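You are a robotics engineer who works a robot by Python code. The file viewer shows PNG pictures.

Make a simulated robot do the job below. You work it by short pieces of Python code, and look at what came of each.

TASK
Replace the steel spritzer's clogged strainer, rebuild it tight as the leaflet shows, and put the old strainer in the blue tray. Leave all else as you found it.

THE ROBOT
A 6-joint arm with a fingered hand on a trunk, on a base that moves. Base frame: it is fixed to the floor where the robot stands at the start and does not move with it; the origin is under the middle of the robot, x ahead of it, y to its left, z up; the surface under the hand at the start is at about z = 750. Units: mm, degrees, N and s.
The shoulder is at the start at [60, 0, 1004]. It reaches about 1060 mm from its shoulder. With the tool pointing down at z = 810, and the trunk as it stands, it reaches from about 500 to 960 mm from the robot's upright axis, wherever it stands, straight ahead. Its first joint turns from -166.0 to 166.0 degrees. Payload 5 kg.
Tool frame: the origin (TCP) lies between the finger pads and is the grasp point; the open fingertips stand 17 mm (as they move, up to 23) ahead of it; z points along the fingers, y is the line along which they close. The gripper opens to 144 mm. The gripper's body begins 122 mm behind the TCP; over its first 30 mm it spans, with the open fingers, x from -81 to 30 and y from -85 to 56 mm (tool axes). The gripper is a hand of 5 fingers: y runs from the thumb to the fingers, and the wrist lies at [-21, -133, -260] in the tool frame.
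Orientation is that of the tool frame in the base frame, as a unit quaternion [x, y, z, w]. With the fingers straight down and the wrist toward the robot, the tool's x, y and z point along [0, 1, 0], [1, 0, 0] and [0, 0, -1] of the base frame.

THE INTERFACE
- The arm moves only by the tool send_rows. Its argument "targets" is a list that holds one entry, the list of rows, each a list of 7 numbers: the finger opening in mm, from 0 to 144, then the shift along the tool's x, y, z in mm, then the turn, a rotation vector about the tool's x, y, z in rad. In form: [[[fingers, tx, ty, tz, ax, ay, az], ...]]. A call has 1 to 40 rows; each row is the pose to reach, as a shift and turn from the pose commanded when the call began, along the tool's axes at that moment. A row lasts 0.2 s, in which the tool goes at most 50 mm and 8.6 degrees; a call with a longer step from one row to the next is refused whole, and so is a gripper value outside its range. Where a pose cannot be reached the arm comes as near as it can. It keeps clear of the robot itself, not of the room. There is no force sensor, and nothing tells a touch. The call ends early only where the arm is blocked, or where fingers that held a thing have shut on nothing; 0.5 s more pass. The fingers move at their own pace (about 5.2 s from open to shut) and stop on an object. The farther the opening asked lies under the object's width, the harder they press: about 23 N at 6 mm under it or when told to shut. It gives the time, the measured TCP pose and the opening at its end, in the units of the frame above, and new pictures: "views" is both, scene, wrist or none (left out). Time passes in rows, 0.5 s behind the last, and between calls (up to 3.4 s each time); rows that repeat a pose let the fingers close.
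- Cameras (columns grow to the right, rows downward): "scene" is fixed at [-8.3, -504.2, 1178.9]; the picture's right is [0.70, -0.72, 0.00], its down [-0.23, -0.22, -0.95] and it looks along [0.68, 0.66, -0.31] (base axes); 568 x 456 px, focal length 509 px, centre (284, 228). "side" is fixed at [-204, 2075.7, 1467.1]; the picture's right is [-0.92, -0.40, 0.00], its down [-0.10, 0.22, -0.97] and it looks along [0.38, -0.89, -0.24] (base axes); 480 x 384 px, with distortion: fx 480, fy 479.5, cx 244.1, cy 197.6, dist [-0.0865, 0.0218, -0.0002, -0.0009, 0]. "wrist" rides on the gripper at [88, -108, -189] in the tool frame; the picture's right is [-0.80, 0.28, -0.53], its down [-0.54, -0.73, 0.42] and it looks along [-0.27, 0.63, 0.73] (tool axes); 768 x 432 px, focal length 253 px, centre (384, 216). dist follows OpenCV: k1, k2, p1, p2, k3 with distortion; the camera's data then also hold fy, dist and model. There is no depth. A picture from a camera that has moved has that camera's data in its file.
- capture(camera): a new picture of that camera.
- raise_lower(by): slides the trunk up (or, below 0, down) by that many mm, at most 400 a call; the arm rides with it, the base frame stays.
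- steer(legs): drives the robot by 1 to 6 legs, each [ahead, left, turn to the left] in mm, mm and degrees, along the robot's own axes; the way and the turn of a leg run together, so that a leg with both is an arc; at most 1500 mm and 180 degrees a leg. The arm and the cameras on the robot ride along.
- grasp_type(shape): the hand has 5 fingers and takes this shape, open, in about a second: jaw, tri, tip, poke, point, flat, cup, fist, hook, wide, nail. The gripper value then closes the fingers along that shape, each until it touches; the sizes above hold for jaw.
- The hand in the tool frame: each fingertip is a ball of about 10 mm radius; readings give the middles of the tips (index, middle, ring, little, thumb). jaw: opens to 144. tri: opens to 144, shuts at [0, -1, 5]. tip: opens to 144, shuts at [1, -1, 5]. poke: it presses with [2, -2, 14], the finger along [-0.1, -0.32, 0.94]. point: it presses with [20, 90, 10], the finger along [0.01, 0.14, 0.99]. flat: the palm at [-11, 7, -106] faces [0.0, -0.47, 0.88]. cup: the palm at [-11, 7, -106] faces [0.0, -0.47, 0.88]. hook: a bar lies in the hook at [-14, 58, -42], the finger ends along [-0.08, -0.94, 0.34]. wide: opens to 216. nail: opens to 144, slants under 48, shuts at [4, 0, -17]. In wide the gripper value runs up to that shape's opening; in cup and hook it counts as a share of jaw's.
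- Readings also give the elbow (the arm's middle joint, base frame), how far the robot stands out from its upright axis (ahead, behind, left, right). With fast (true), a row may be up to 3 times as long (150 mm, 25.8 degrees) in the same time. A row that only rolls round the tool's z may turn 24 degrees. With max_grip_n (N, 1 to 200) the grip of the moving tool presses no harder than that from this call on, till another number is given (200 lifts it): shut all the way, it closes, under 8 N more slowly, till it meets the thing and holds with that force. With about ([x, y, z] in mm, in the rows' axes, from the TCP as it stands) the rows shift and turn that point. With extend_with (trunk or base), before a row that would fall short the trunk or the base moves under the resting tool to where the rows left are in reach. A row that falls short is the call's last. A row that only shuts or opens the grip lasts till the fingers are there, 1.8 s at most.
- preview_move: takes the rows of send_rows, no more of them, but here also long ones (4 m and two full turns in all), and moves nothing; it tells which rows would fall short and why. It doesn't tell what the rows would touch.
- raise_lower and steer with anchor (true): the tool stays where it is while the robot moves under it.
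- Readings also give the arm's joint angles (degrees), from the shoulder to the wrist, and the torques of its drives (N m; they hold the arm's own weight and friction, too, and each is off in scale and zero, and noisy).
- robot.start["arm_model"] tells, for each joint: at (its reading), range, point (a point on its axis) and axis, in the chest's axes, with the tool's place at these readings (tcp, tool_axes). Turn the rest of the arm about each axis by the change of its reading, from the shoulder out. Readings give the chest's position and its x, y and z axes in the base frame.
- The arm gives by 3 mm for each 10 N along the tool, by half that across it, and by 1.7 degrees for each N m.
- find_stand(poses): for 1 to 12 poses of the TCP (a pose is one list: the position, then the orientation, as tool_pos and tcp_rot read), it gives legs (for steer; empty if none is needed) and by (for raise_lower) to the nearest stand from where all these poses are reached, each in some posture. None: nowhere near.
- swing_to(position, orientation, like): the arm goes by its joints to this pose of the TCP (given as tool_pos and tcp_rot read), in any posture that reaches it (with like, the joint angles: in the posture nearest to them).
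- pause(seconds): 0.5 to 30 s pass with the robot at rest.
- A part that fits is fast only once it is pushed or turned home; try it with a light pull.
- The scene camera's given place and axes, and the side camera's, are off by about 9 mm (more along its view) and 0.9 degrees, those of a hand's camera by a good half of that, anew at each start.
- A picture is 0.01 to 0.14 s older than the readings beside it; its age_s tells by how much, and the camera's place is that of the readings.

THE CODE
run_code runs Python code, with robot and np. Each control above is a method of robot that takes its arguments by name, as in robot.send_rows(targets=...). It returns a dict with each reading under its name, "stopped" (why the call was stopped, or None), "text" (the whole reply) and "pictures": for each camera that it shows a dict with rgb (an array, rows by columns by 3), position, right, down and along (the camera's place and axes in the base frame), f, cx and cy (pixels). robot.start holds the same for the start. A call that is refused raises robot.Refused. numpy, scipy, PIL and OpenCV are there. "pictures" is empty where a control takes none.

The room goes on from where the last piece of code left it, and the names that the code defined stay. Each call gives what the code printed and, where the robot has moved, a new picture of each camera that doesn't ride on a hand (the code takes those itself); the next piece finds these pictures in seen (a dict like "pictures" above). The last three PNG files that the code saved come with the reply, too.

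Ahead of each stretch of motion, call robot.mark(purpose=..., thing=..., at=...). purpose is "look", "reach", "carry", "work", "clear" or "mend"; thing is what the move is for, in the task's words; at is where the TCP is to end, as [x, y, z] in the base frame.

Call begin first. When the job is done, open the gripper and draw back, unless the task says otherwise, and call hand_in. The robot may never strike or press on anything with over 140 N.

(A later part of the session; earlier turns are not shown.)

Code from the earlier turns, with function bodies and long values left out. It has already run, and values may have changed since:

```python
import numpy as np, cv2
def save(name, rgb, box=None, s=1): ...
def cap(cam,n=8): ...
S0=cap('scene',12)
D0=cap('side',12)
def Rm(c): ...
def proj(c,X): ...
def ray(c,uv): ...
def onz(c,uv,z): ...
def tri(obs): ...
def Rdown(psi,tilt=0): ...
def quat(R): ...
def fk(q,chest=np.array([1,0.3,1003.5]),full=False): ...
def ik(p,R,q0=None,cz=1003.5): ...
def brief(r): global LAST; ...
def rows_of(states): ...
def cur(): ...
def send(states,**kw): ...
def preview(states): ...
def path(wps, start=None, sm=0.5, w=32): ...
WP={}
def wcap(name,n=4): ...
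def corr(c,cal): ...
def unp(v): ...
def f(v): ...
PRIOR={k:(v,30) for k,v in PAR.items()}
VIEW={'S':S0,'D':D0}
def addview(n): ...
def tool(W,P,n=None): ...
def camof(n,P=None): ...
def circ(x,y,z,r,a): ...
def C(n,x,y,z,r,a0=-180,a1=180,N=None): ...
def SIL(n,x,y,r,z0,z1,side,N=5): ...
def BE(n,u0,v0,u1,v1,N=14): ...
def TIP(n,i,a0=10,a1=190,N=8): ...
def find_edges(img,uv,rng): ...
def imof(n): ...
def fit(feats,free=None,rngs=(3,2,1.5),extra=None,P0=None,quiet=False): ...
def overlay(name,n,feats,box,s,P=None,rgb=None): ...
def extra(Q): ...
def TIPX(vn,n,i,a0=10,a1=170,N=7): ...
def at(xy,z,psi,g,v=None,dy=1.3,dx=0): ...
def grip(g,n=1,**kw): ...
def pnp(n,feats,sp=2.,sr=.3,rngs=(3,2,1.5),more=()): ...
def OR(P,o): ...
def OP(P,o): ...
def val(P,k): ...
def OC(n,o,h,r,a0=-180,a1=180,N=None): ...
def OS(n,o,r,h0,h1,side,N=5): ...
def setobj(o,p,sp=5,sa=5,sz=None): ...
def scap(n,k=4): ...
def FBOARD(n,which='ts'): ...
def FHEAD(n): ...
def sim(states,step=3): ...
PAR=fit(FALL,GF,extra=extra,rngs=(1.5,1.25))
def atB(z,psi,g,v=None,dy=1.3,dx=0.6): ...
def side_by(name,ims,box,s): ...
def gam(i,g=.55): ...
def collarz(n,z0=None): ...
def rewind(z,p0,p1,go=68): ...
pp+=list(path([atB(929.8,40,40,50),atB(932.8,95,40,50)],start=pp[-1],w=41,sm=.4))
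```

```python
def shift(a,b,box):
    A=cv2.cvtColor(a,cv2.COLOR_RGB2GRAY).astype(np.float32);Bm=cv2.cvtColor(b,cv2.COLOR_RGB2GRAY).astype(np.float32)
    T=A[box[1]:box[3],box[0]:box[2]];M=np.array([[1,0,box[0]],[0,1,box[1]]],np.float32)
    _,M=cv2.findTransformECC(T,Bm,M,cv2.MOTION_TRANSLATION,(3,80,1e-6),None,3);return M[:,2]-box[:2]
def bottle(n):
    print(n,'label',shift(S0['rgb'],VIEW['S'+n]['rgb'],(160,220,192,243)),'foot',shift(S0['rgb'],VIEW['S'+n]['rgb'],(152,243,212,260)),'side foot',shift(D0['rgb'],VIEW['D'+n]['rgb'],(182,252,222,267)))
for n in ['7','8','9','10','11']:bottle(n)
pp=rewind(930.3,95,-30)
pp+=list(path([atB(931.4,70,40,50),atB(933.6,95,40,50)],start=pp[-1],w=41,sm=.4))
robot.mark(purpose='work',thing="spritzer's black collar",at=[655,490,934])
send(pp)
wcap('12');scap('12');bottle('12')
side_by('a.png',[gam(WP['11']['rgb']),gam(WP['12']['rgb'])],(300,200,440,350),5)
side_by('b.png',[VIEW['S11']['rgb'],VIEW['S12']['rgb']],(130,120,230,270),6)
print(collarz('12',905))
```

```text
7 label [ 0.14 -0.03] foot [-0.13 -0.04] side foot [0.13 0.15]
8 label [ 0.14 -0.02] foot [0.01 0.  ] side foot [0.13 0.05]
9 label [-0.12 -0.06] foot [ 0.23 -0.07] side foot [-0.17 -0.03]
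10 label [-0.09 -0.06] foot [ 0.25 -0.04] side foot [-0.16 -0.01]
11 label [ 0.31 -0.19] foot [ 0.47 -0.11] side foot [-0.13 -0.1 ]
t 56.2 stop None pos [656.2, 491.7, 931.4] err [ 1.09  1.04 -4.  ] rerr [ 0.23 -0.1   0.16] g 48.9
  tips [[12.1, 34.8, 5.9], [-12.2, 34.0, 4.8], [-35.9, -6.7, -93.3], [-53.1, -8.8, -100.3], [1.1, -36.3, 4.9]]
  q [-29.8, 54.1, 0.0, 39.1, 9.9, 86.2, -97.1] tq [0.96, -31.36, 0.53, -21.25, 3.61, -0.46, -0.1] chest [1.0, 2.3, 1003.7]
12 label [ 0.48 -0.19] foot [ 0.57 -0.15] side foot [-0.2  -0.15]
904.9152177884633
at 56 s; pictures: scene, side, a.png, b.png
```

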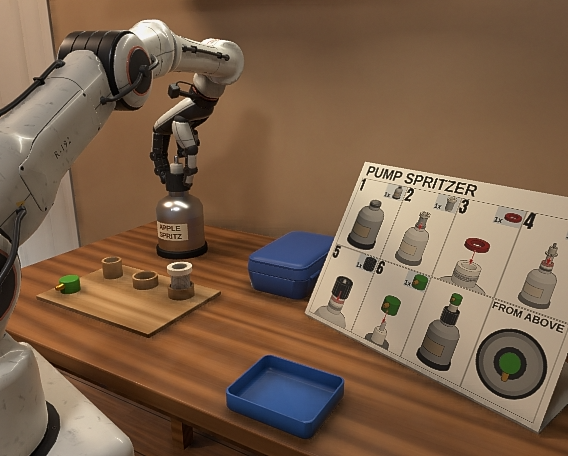

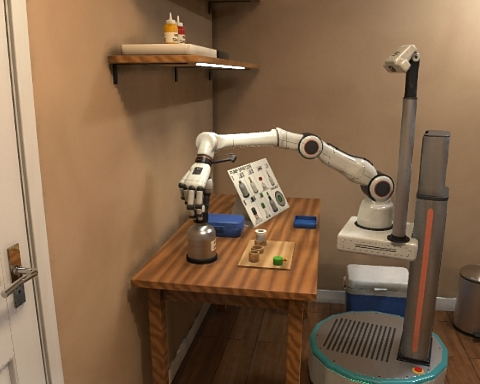

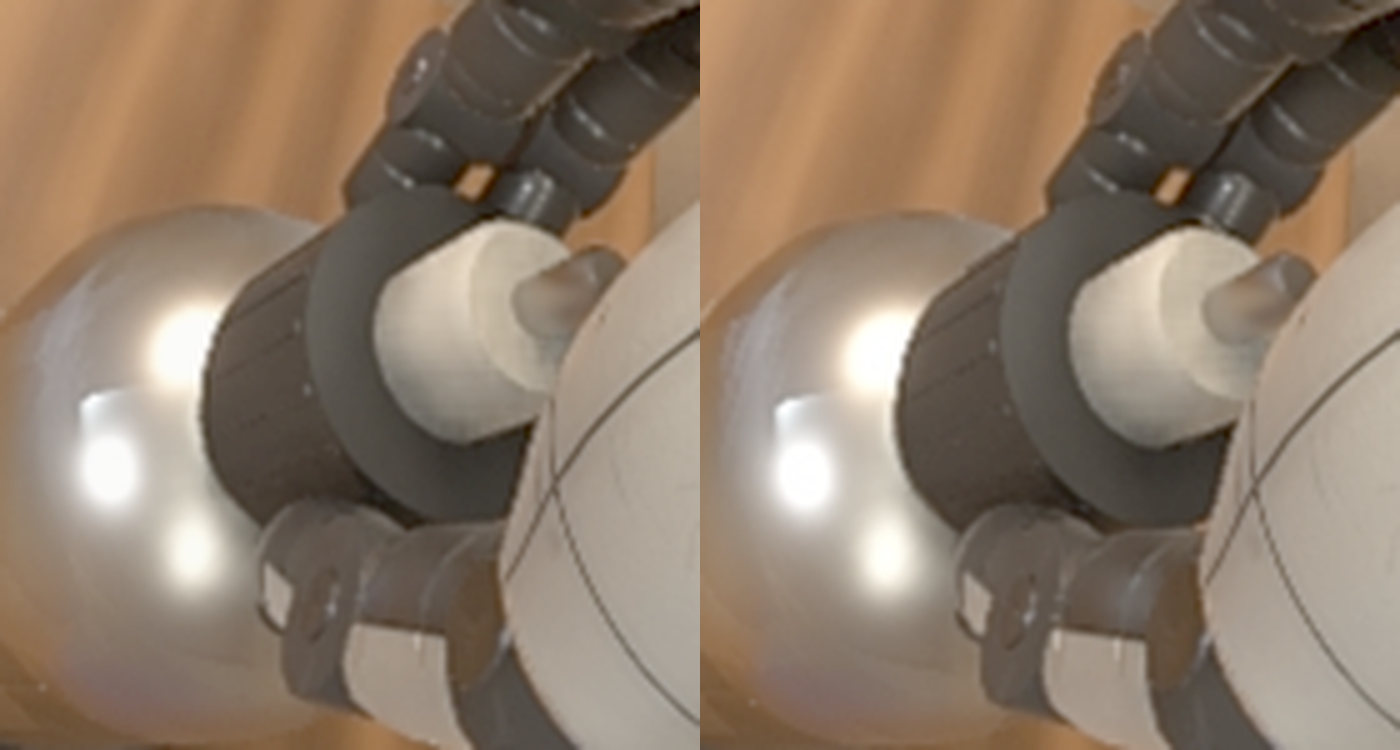

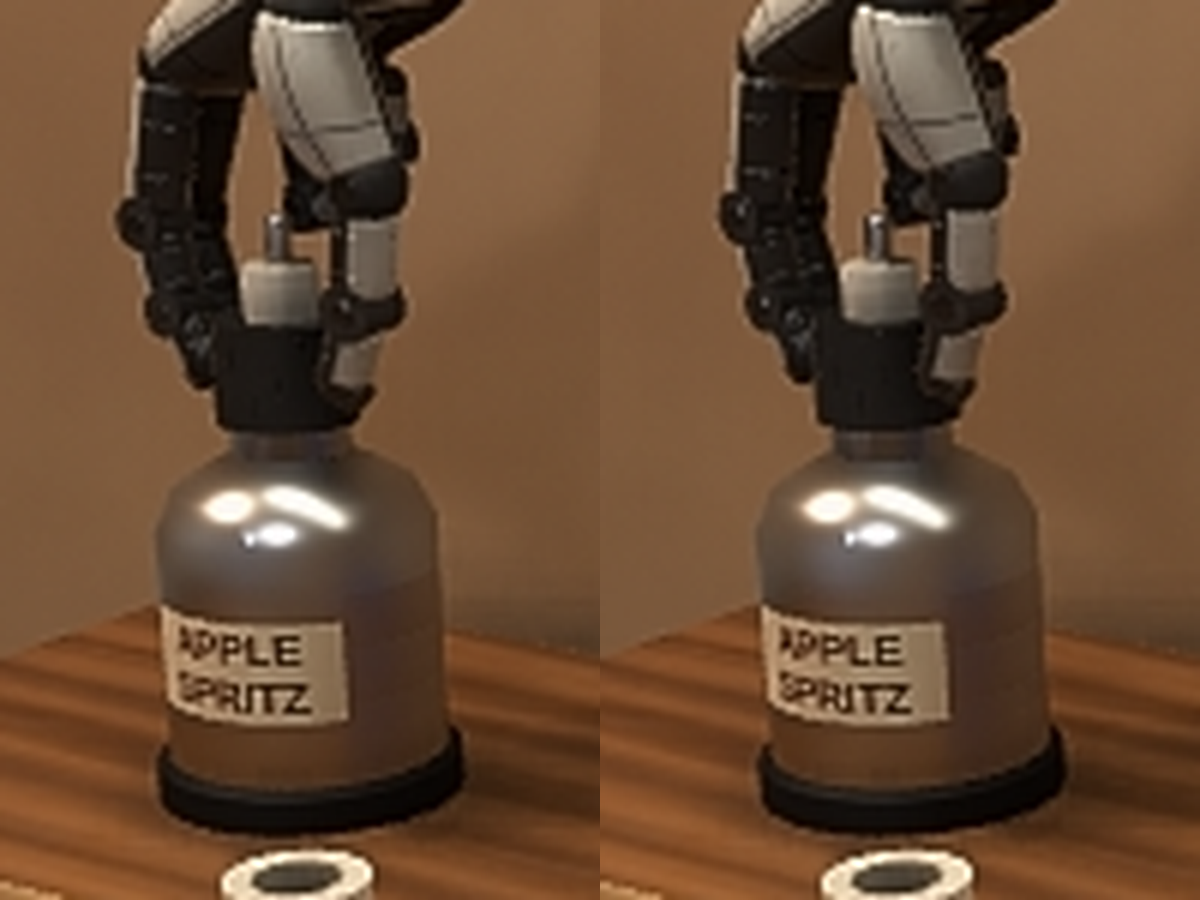

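```python
B=np.array([655.3,490.9])
pp=rewind(931.3,95,-30)
pp+=list(path([atB(932.3,75,40,50),atB(934.8,95,40,50)],start=pp[-1],w=41,sm=.4))
robot.mark(purpose='work',thing="spritzer's black collar",at=[655,490,935])
send(pp)
wcap('13');scap('13');bottle('13')
side_by('a.png',[gam(WP['12']['rgb']),gam(WP['13']['rgb'])],(300,200,440,350),5)
side_by('b.png',[VIEW['S12']['rgb'],VIEW['S13']['rgb']],(130,120,230,270),6)
print(collarz('13',906))
```

```text
t 65.4 stop None pos [656.3, 490.8, 934.0] err [ 0.59  0.44 -2.6 ] rerr [-0.23  0.1  -0.07] g 48.2
  tips [[12.8, 33.1, 4.9], [-12.2, 34.0, 4.8], [-35.2, -6.5, -93.4], [-53.1, -8.8, -100.3], [0.8, -35.5, 4.2]]
  q [-29.8, 54.1, 0.0, 39.1, 9.6, 86.4, -96.7] tq [3.27, -30.62, 0.84, -21.7, 2.9, -0.8, -0.06] chest [0.9, 2.6, 1003.7]
13 label [ 0.71 -0.1 ] foot [ 0.72 -0.07] side foot [-0.19 -0.21]
905.6945823476324
at 65 s; pictures: scene, side, a.png, b.png
```

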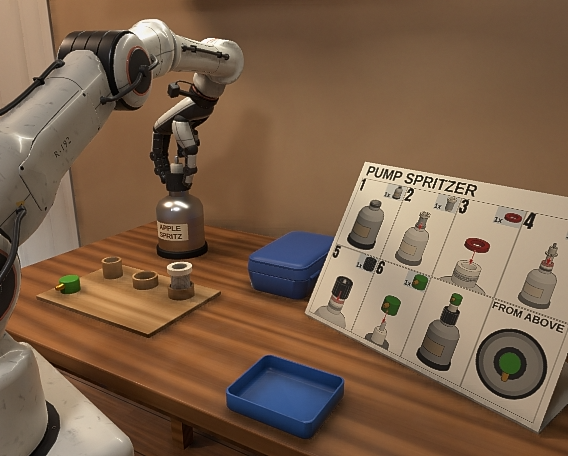

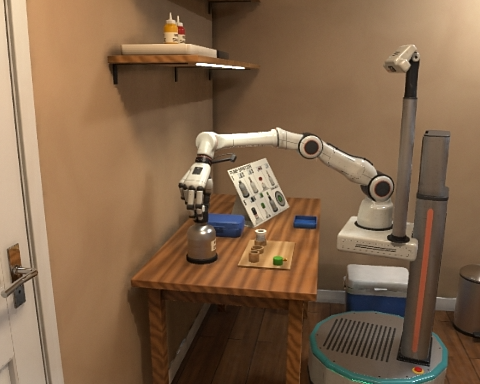

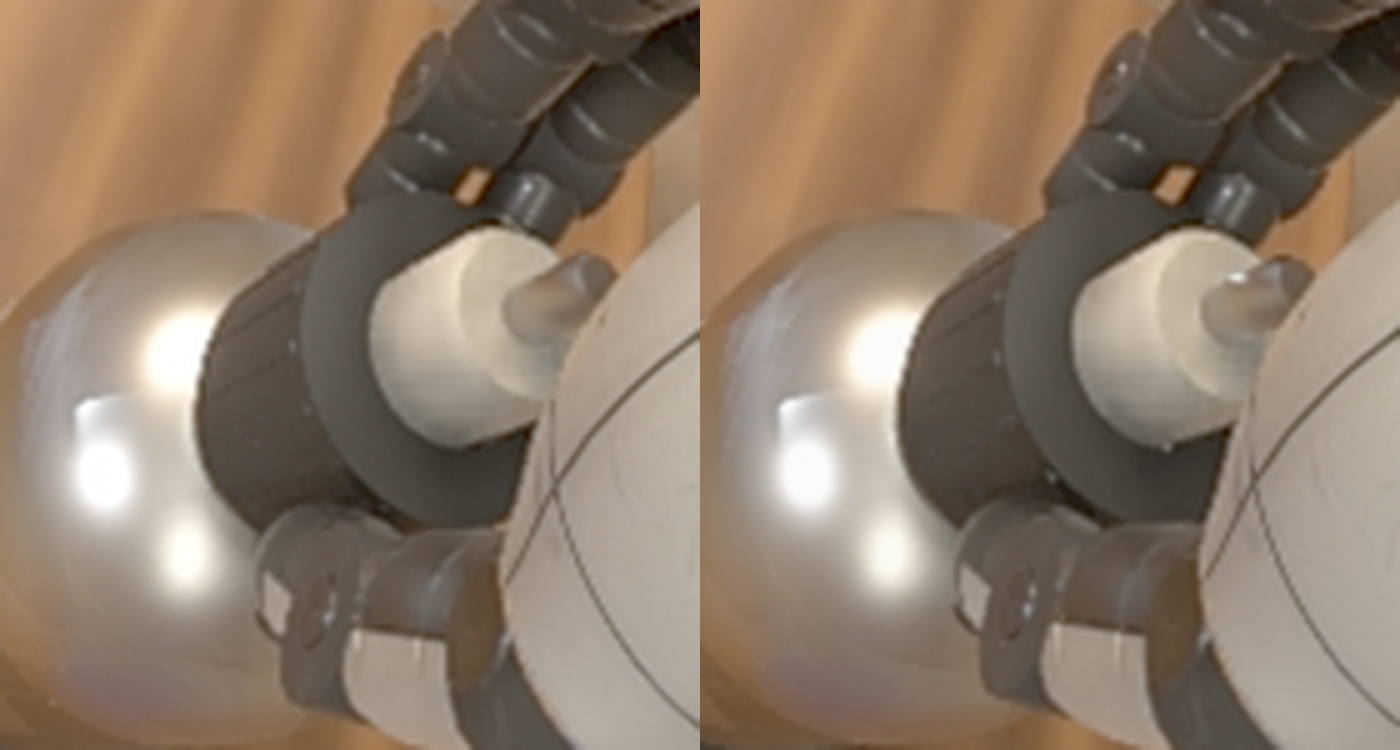

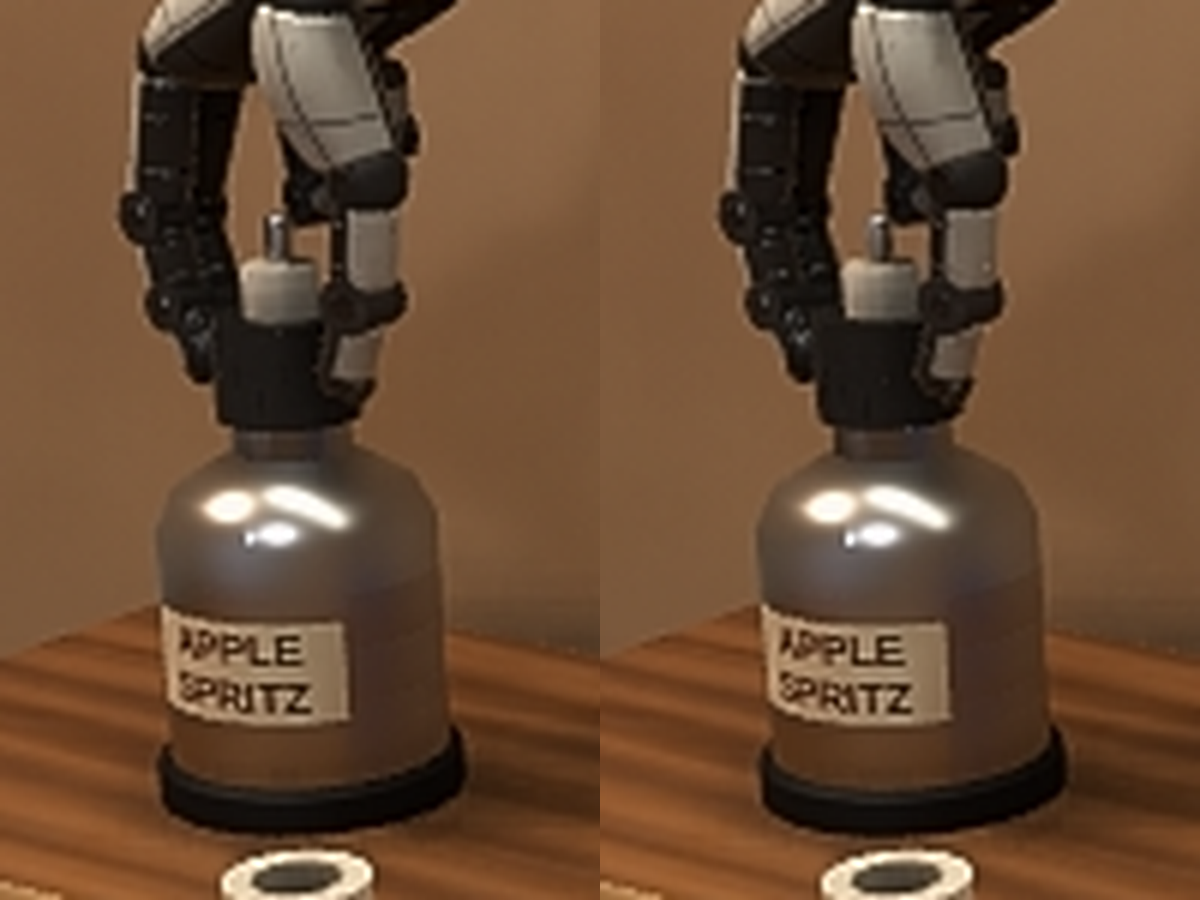

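```python
pp=rewind(932.3,95,-30)
pp+=list(path([atB(933.3,75,40,50),atB(936,95,40,50)],start=pp[-1],w=41,sm=.4))
robot.mark(purpose='work',thing="spritzer's black collar",at=[655,490,936])
send(pp)
wcap('14');scap('14');bottle('14')
side_by('a.png',[gam(WP['13']['rgb']),gam(WP['14']['rgb'])],(300,200,440,350),5)
side_by('b.png',[VIEW['S13']['rgb'],VIEW['S14']['rgb']],(130,120,230,270),6)
print(collarz('14',908))
```

```text
t 74.5 stop None pos [653.5, 489.3, 933.8] err [-2.21 -1.06 -4.  ] rerr [-0.35  0.21 -0.07] g 48.6
  tips [[12.1, 32.1, 4.8], [-12.0, 35.1, 4.5], [-34.8, -5.8, -93.1], [-53.3, -8.6, -101.3], [0.8, -35.5, 4.2]]
  q [-29.8, 54.2, 0.0, 38.7, 9.2, 87.0, -96.5] tq [2.7, -31.31, 1.27, -22.49, 3.31, -0.45, -0.14] chest [1.1, 2.5, 1003.7]
14 label [ 0.85 -0.27] foot [ 0.76 -0.15] side foot [-0.17 -0.23]
907.6903298244063
at 75 s; pictures: scene, side, a.png, b.png
```

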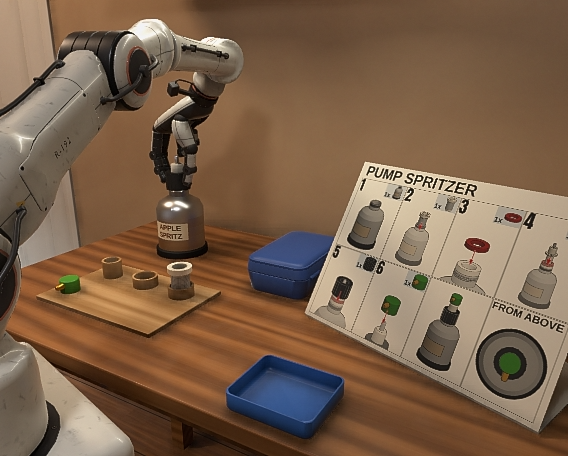

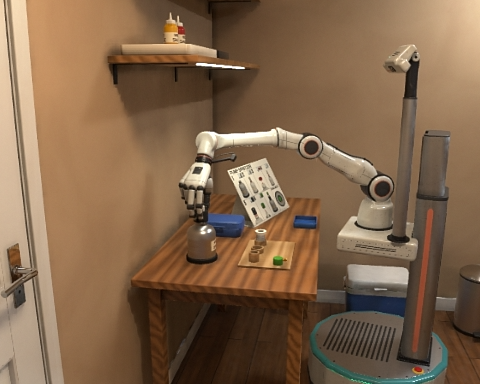

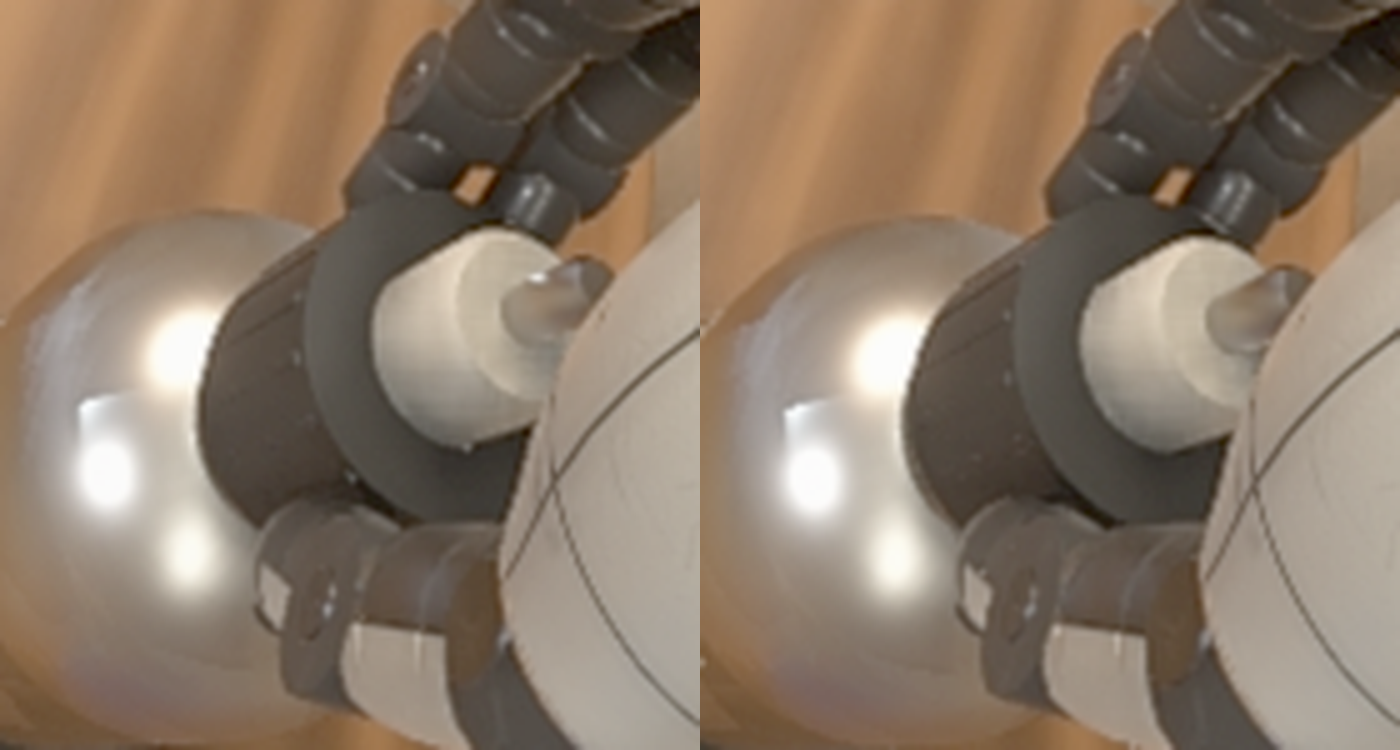

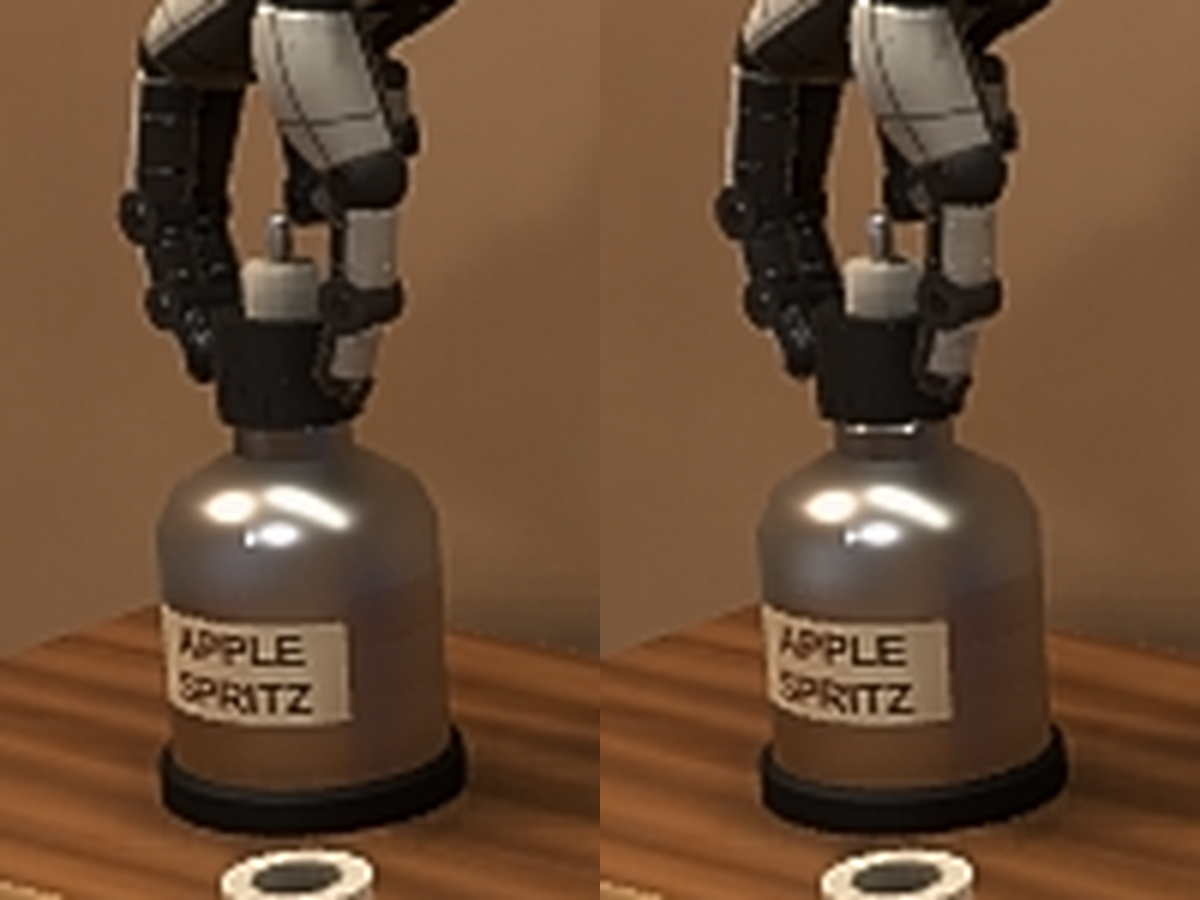

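```python
robot.mark(purpose='work',thing="spritzer's black collar",at=[655,490,939])
send(path([atB(938.5,95,40,8)],sm=.2))
wcap('15');scap('15');bottle('15')
side_by('a.png',[gam(WP['14']['rgb']),gam(WP['15']['rgb'])],(300,200,440,350),5)
side_by('b.png',[VIEW['S14']['rgb'],VIEW['S15']['rgb']],(130,120,230,270),6)
print(collarz('15',909))
```

```text
t 75.3 stop None pos [655.3, 489.1, 935.3] err [-0.41 -1.26 -5.  ] rerr [-0.36  0.44 -0.19] g 48.6
  tips [[12.1, 32.1, 4.8], [-11.9, 34.4, 5.9], [-34.8, -5.8, -93.1], [-53.3, -8.6, -101.3], [0.8, -35.5, 4.2]]
  q [-29.8, 54.5, 0.0, 37.9, 9.0, 87.5, -96.4] tq [2.51, -33.56, 0.96, -23.21, 3.63, -0.11, 0.04] chest [1.2, 2.7, 1003.7]
15 label [ 1.05 -0.47] foot [ 0.85 -0.21] side foot [-0.17 -0.31]
908.4636428968467
at 75 s; pictures: scene, side, a.png, b.png
```

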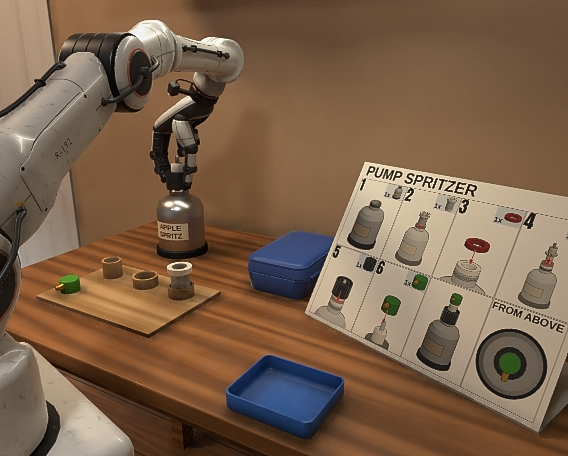

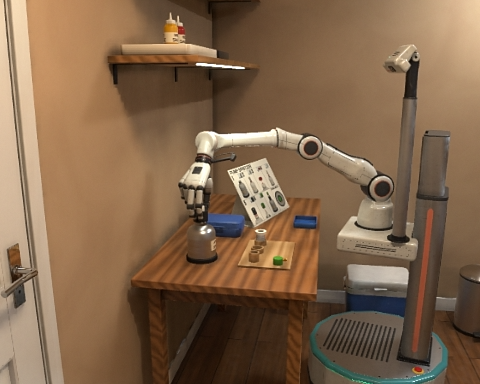

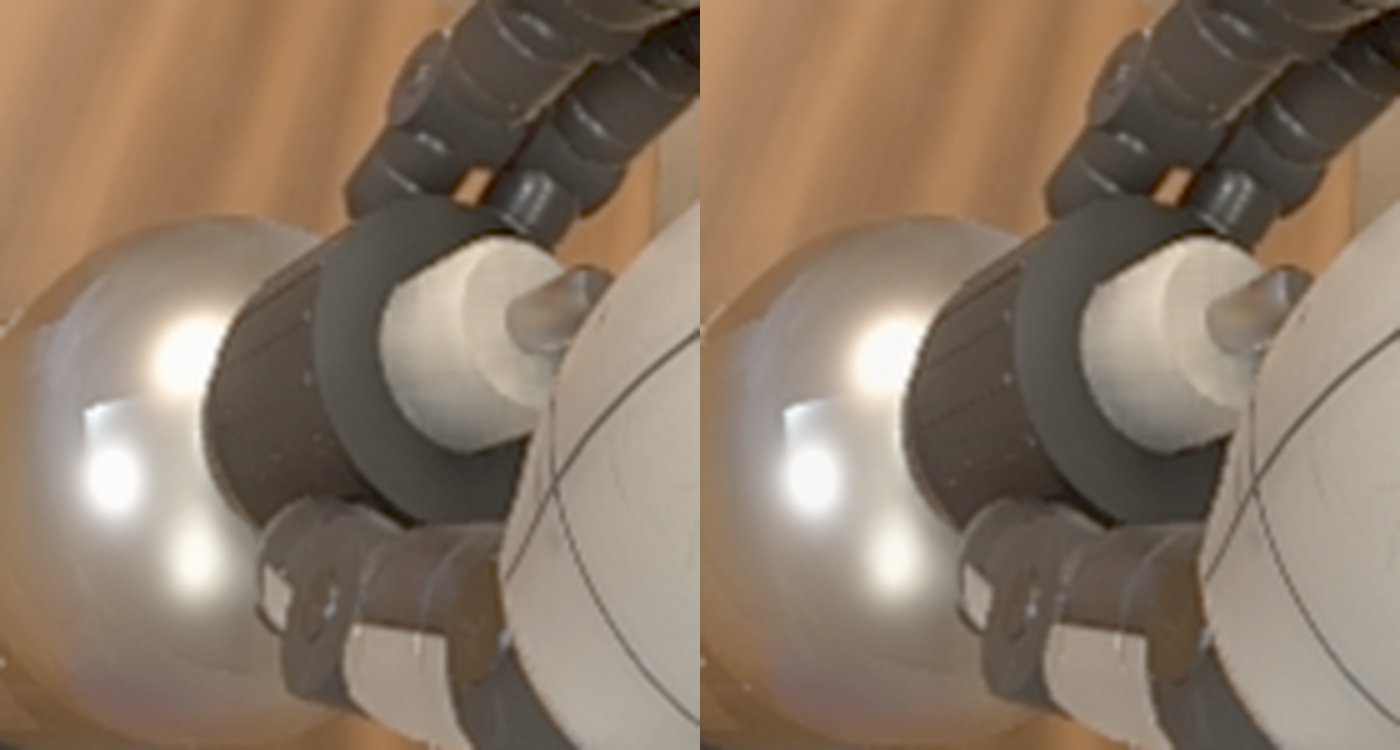

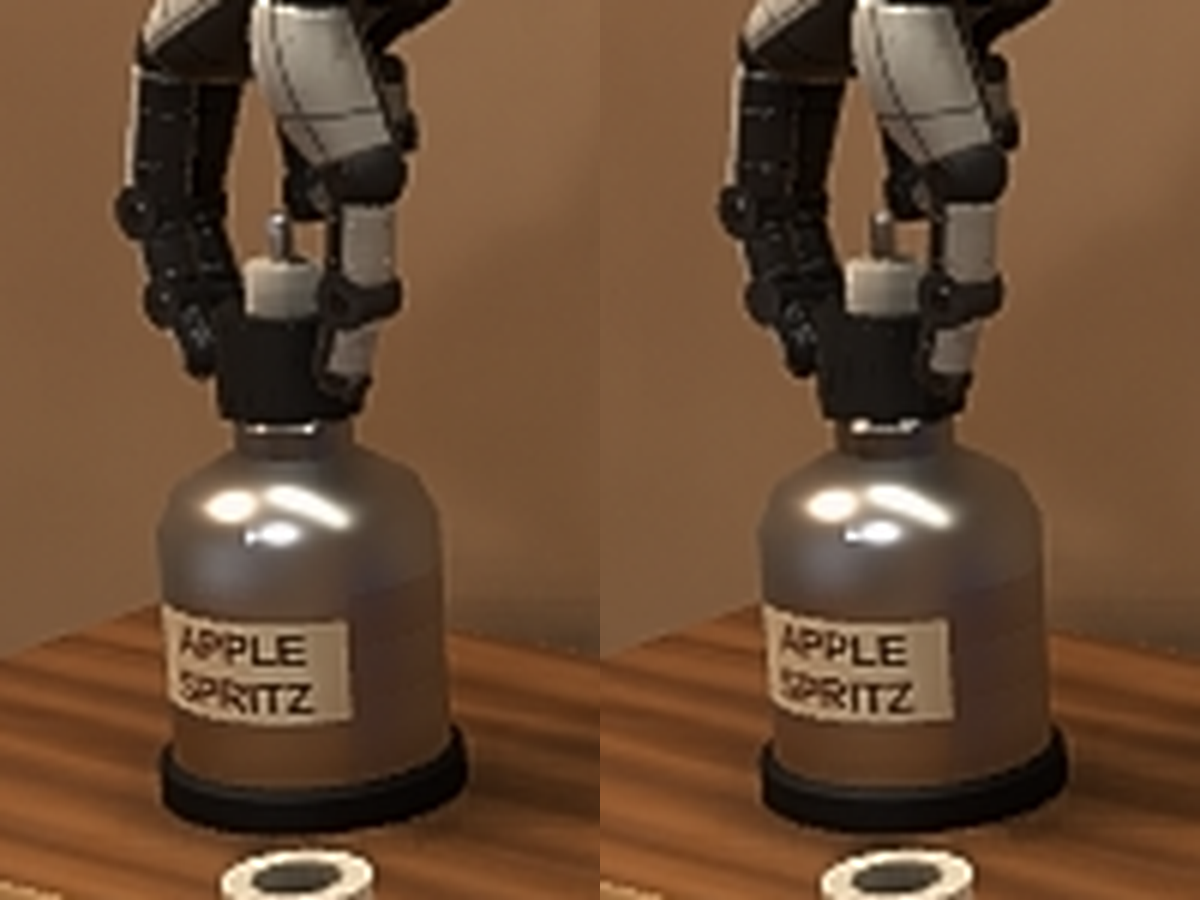

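```python
B=np.array([655.5,490.6])
pp=rewind(933.4,95,-30)
pp+=list(path([atB(934.4,78,40,50),atB(937,95,40,50)],start=pp[-1],w=41,sm=.4))
robot.mark(purpose='work',thing="spritzer's black collar",at=[655,490,937])
send(pp)
wcap('16');scap('16');bottle('16')
side_by('a.png',[gam(WP['14']['rgb']),gam(WP['16']['rgb'])],(300,200,440,350),5)
side_by('b.png',[VIEW['S14']['rgb'],VIEW['S16']['rgb']],(130,120,230,270),6)
print(collarz('16',909))
```

```text
t 84.2 stop None pos [655.7, 490.0, 935.6] err [-0.21 -0.06 -3.2 ] rerr [-0.23  0.1  -0.07] g 47.2
  tips [[11.7, 33.8, 5.2], [-11.9, 33.7, 6.0], [-35.9, -5.8, -93.0], [-52.7, -8.3, -99.7], [0.8, -35.5, 4.2]]
  q [-29.7, 54.3, 0.0, 38.6, 9.3, 86.9, -96.7] tq [1.98, -31.17, 0.56, -22.35, 3.68, -0.44, -0.06] chest [1.1, 2.5, 1003.7]
16 label [ 1.43 -0.19] foot [ 1.11 -0.12] side foot [-0.11 -0.29]
907.6830466776875
at 84 s; pictures: scene, side, a.png, b.png
```

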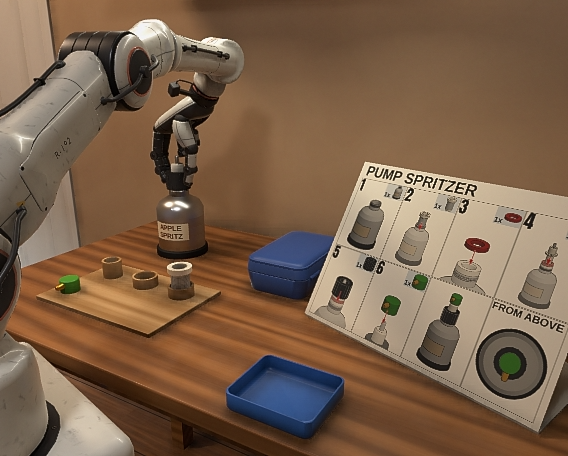

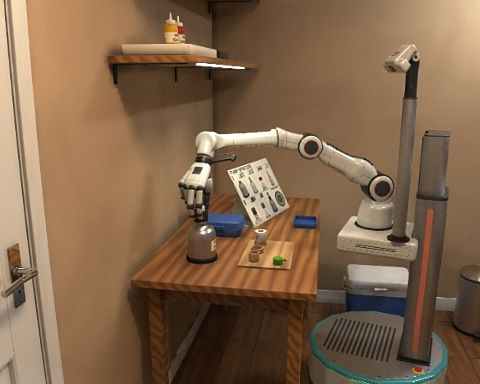

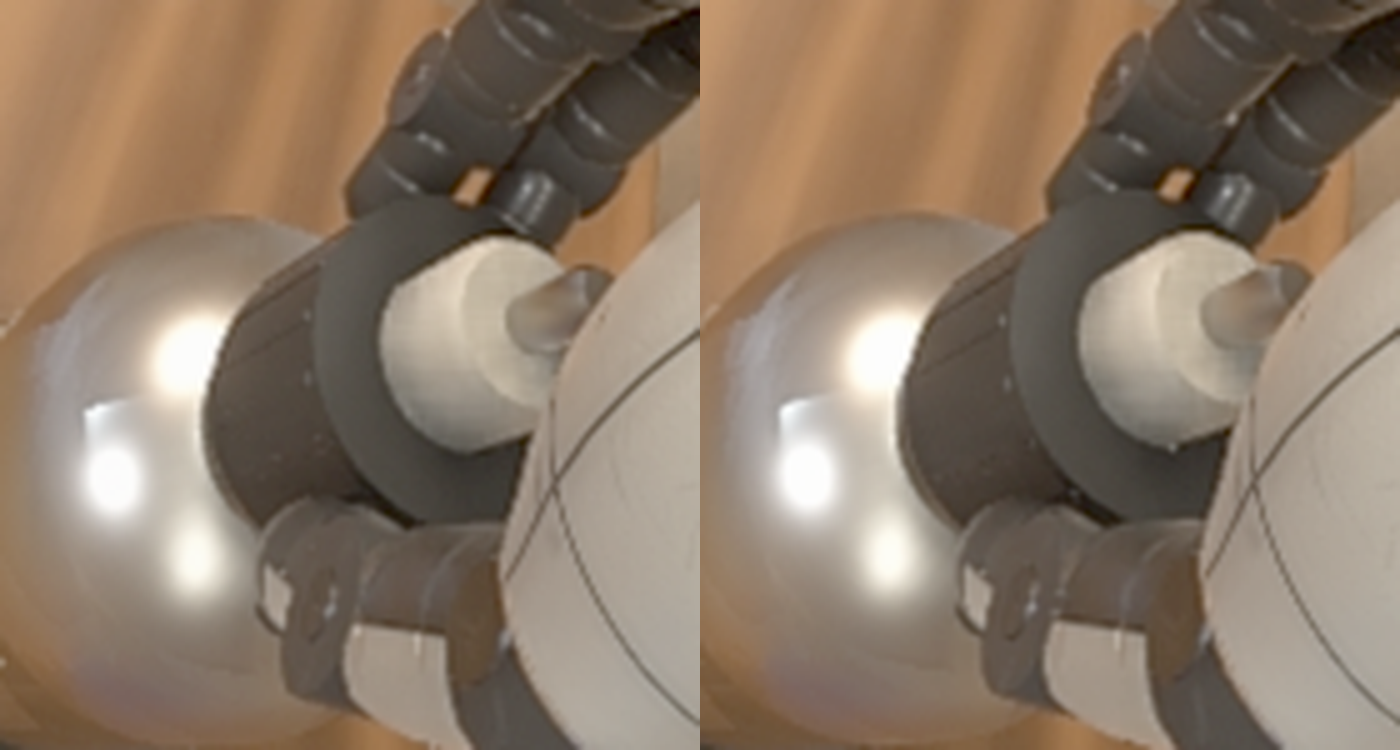

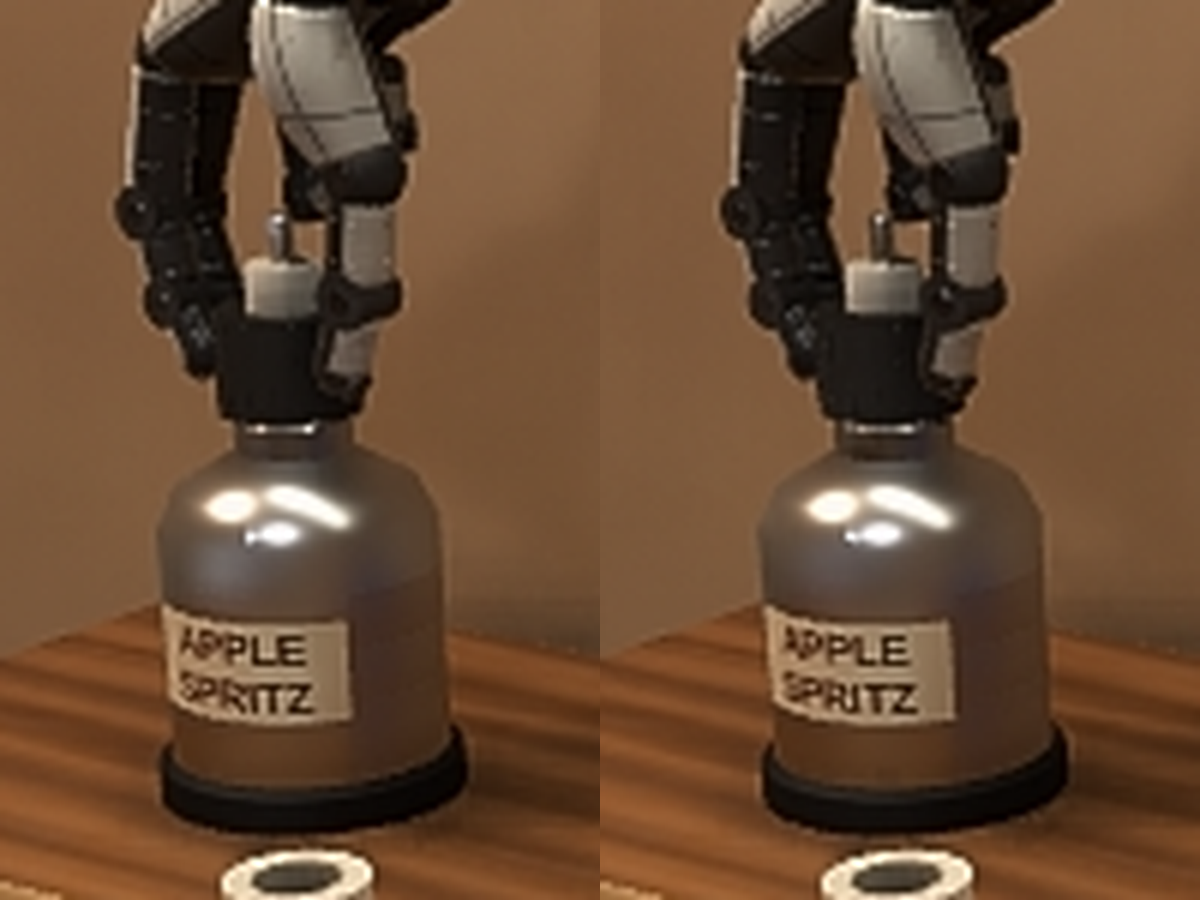

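```python
PAR['gap']=24;PRIOR['gap']=(20,20);PAR['pr']=15.2
def rise(n,g0):
    W=WP[n];ax=W['cp']+W['cR']@np.array([.6,1.3,0])
    fr=setobj('K_',[ax[0],ax[1]-.5,W['cp'][2]-26.3],sp=3,sa=.3,sz=.5)
    if n=='7':PAR['K_z']=900.7;PRIOR['K_z']=(900.7,.5)
    PAR['ptop']=40+g0;PRIOR['ptop']=(60,30)
    F=[OC(n,'K_',0,28.5,-65,10),OC(n,'K_',40,15.2,-70,70),OC(n,'K_',40,28.3,-75,40),OC(n,'K_','ptop',15.,-60,60)]
    P=fit(F,fr+['ptop'],rngs=(2.5,2,1.5),quiet=True);return P,F
for n,g0 in zip(['7','8','9','10','11','12','13','14','15','16'],[25,25,24,23,22,21,20,19,19,18]):
    P,F=rise(n,g0);print(n,round(P['ptop']-40,2))
overlay('a.png','16',F,(320,215,430,325),8,P=P,rgb=gam(WP['16']['rgb']))
```

```text
7 30.36
8 24.51
9 24.41
10 26.98
11 21.66
12 25.09
13 23.69
14 22.62
15 18.67
16 17.35
at 84 s; pictures: a.png
```

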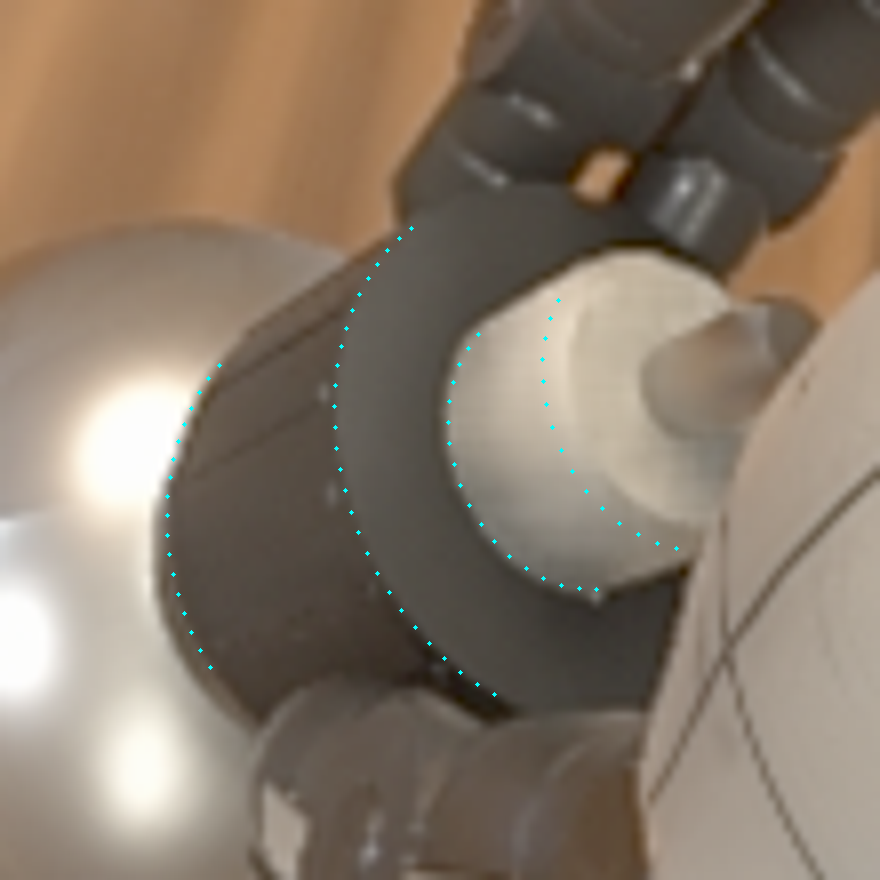

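```python
for n,g0 in zip(['7','8','9','10','11','12','13','14','15','16'],[30,29.5,28.5,27.4,26.2,25,23.8,22.6,22.6,21.6]):
    P,F=rise(n,g0);print(n,round(P['ptop']-40,2))
overlay('a.png','16',F,(320,215,430,325),6,P=P,rgb=gam(WP['16']['rgb']))
```

```text
7 30.46
8 29.29
9 28.22
10 27.03
11 26.27
12 25.1
13 23.68
14 22.69
15 22.84
16 22.05
at 84 s; pictures: a.png
```

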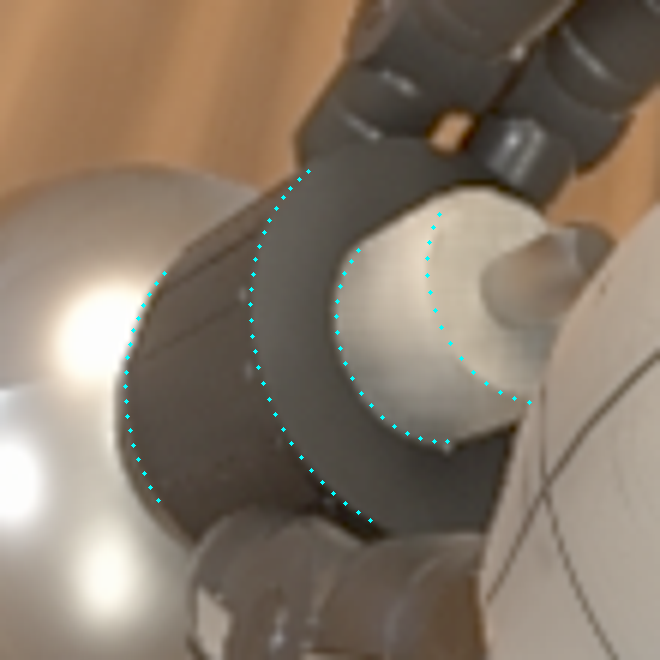

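```python
B=np.array([655.6,490.4])
pp=rewind(934.4,95,-30)
pp+=list(path([atB(935.2,80,40,50),atB(938,95,40,50)],start=pp[-1],w=41,sm=.4))
robot.mark(purpose='work',thing="spritzer's black collar",at=[655,490,938])
send(pp)
wcap('17');scap('17');bottle('17')
side_by('a.png',[gam(WP['16']['rgb']),gam(WP['17']['rgb'])],(300,200,440,350),5)
side_by('b.png',[VIEW['S16']['rgb'],VIEW['S17']['rgb']],(130,120,230,270),6)
print(collarz('17',910),rise('17',20)[0]['ptop']-40)
```

```text
t 93.3 stop None pos [653.9, 490.1, 936.6] err [-2.11  0.24 -3.2 ] rerr [-0.12  0.22 -0.19] g 48.7
  tips [[11.7, 33.8, 5.2], [-12.3, 34.5, 6.6], [-35.4, -5.1, -92.8], [-52.7, -8.3, -99.7], [0.8, -35.5, 4.2]]
  q [-29.6, 54.0, 0.0, 38.9, 9.5, 86.9, -96.7] tq [0.94, -31.43, 0.61, -22.96, 3.8, -0.29, -0.11] chest [1.2, 2.4, 1003.7]
17 label [ 1.8  -0.22] foot [ 1.26 -0.16] side foot [-0.16 -0.35]
911.3980501854652 20.96922748033834
at 93 s; pictures: scene, side, a.png, b.png
```

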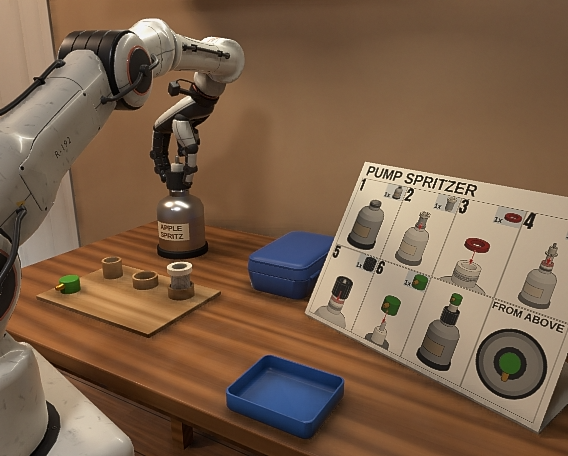

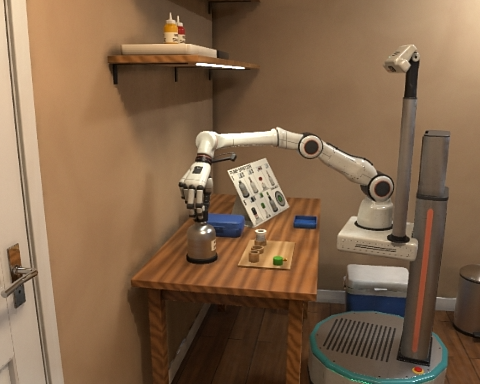

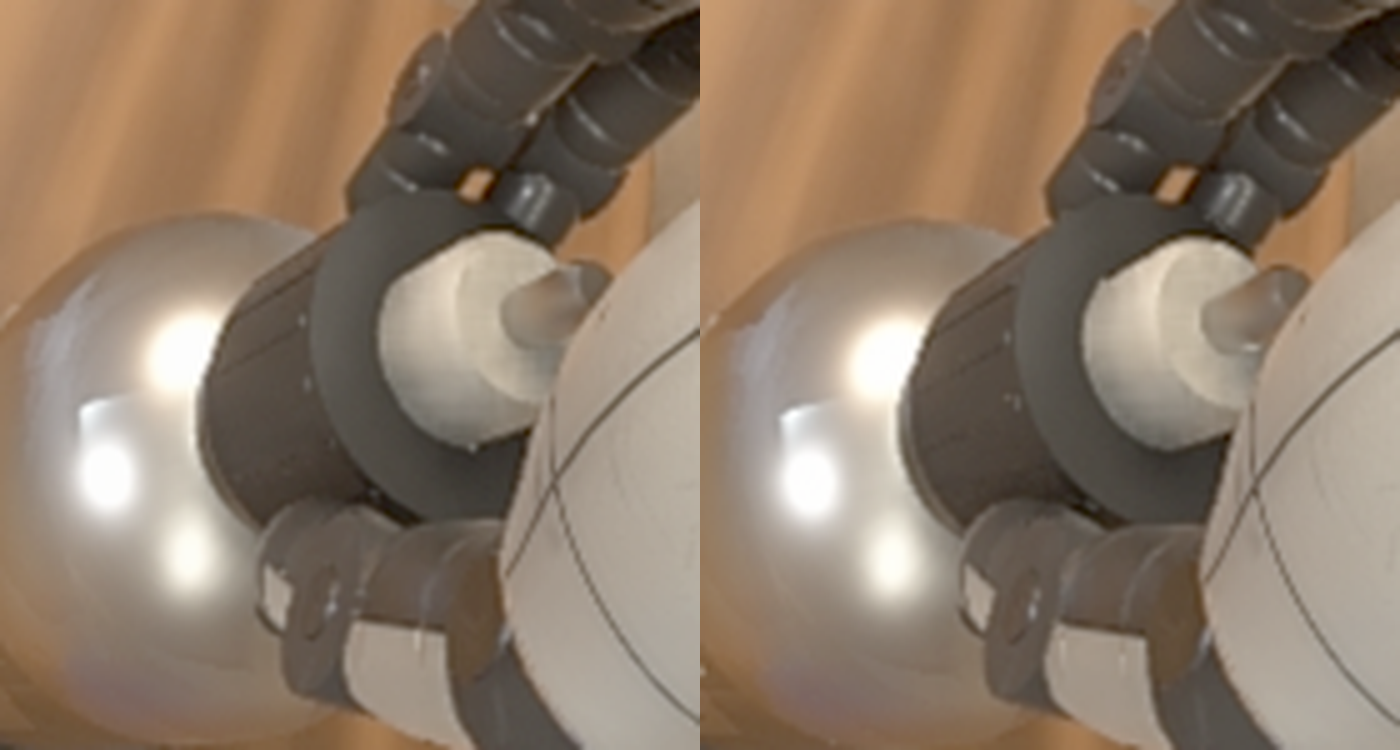

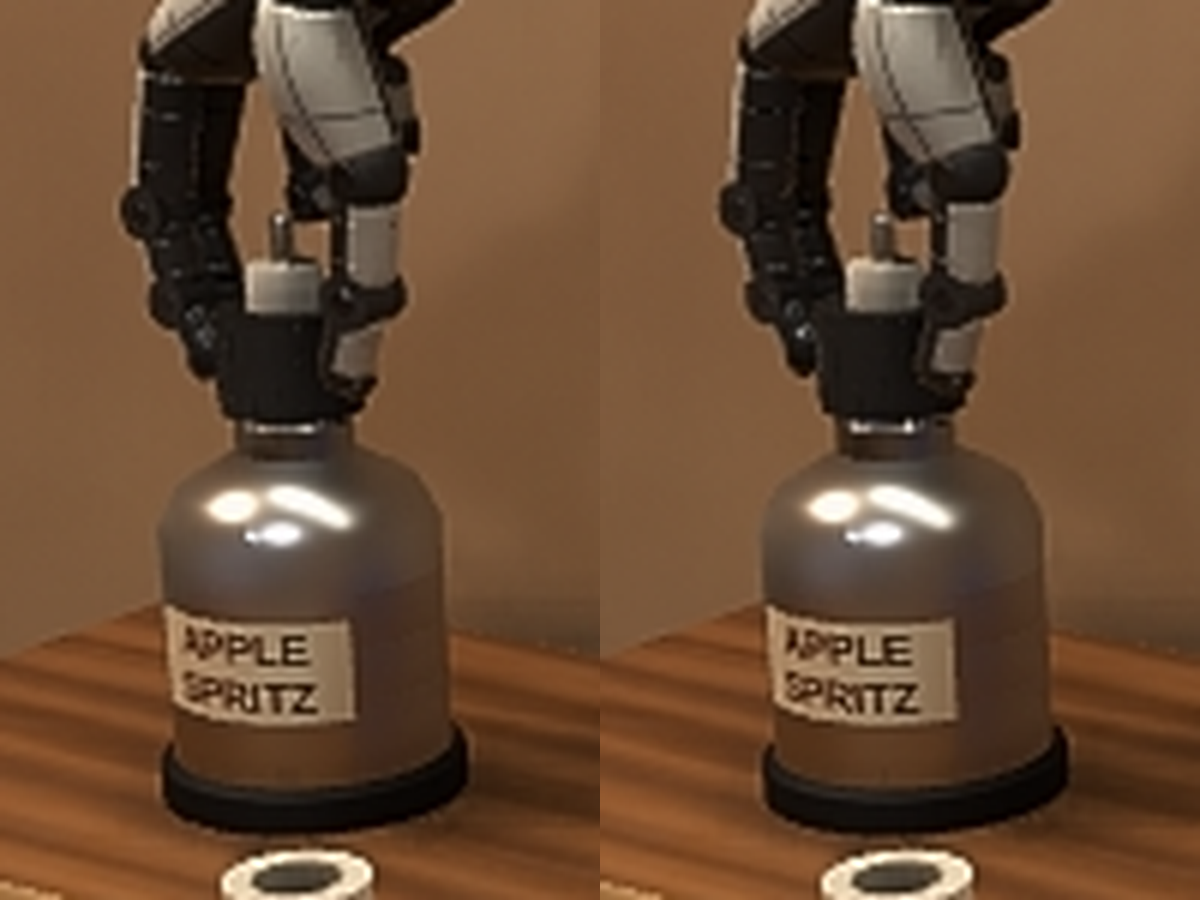

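```python
pp=rewind(935.4,95,-30)
pp+=list(path([atB(936.2,80,40,50),atB(939,95,40,50)],start=pp[-1],w=41,sm=.4))
robot.mark(purpose='work',thing="spritzer's black collar",at=[655,490,939])
send(pp)
wcap('18');scap('18');bottle('18')
side_by('a.png',[gam(WP['17']['rgb']),gam(WP['18']['rgb'])],(300,200,440,350),5)
side_by('b.png',[VIEW['S17']['rgb'],VIEW['S18']['rgb']],(130,120,230,270),6)
print(collarz('18',911),rise('18',19)[0]['ptop']-40)
```

```text
t 102.2 stop None pos [657.3, 489.4, 941.4] err [ 1.29 -0.46  0.6 ] rerr [ 0.24 -0.22  0.04] g 47.9
  tips [[12.5, 32.3, 5.2], [-12.3, 34.5, 6.6], [-36.3, -6.6, -92.6], [-52.7, -8.3, -99.7], [-0.6, -35.3, 4.0]]
  q [-29.6, 54.3, 0.0, 37.8, 9.4, 87.5, -97.0] tq [2.27, -27.93, 1.15, -19.35, 2.57, -0.52, -0.14] chest [0.9, 0.8, 1003.8]
18 label [1.96 0.08] foot [ 1.34 -0.02] side foot [-0.27 -0.27]
914.1688597006059 14.668970954780207
at 102 s; pictures: scene, side, a.png, b.png
```

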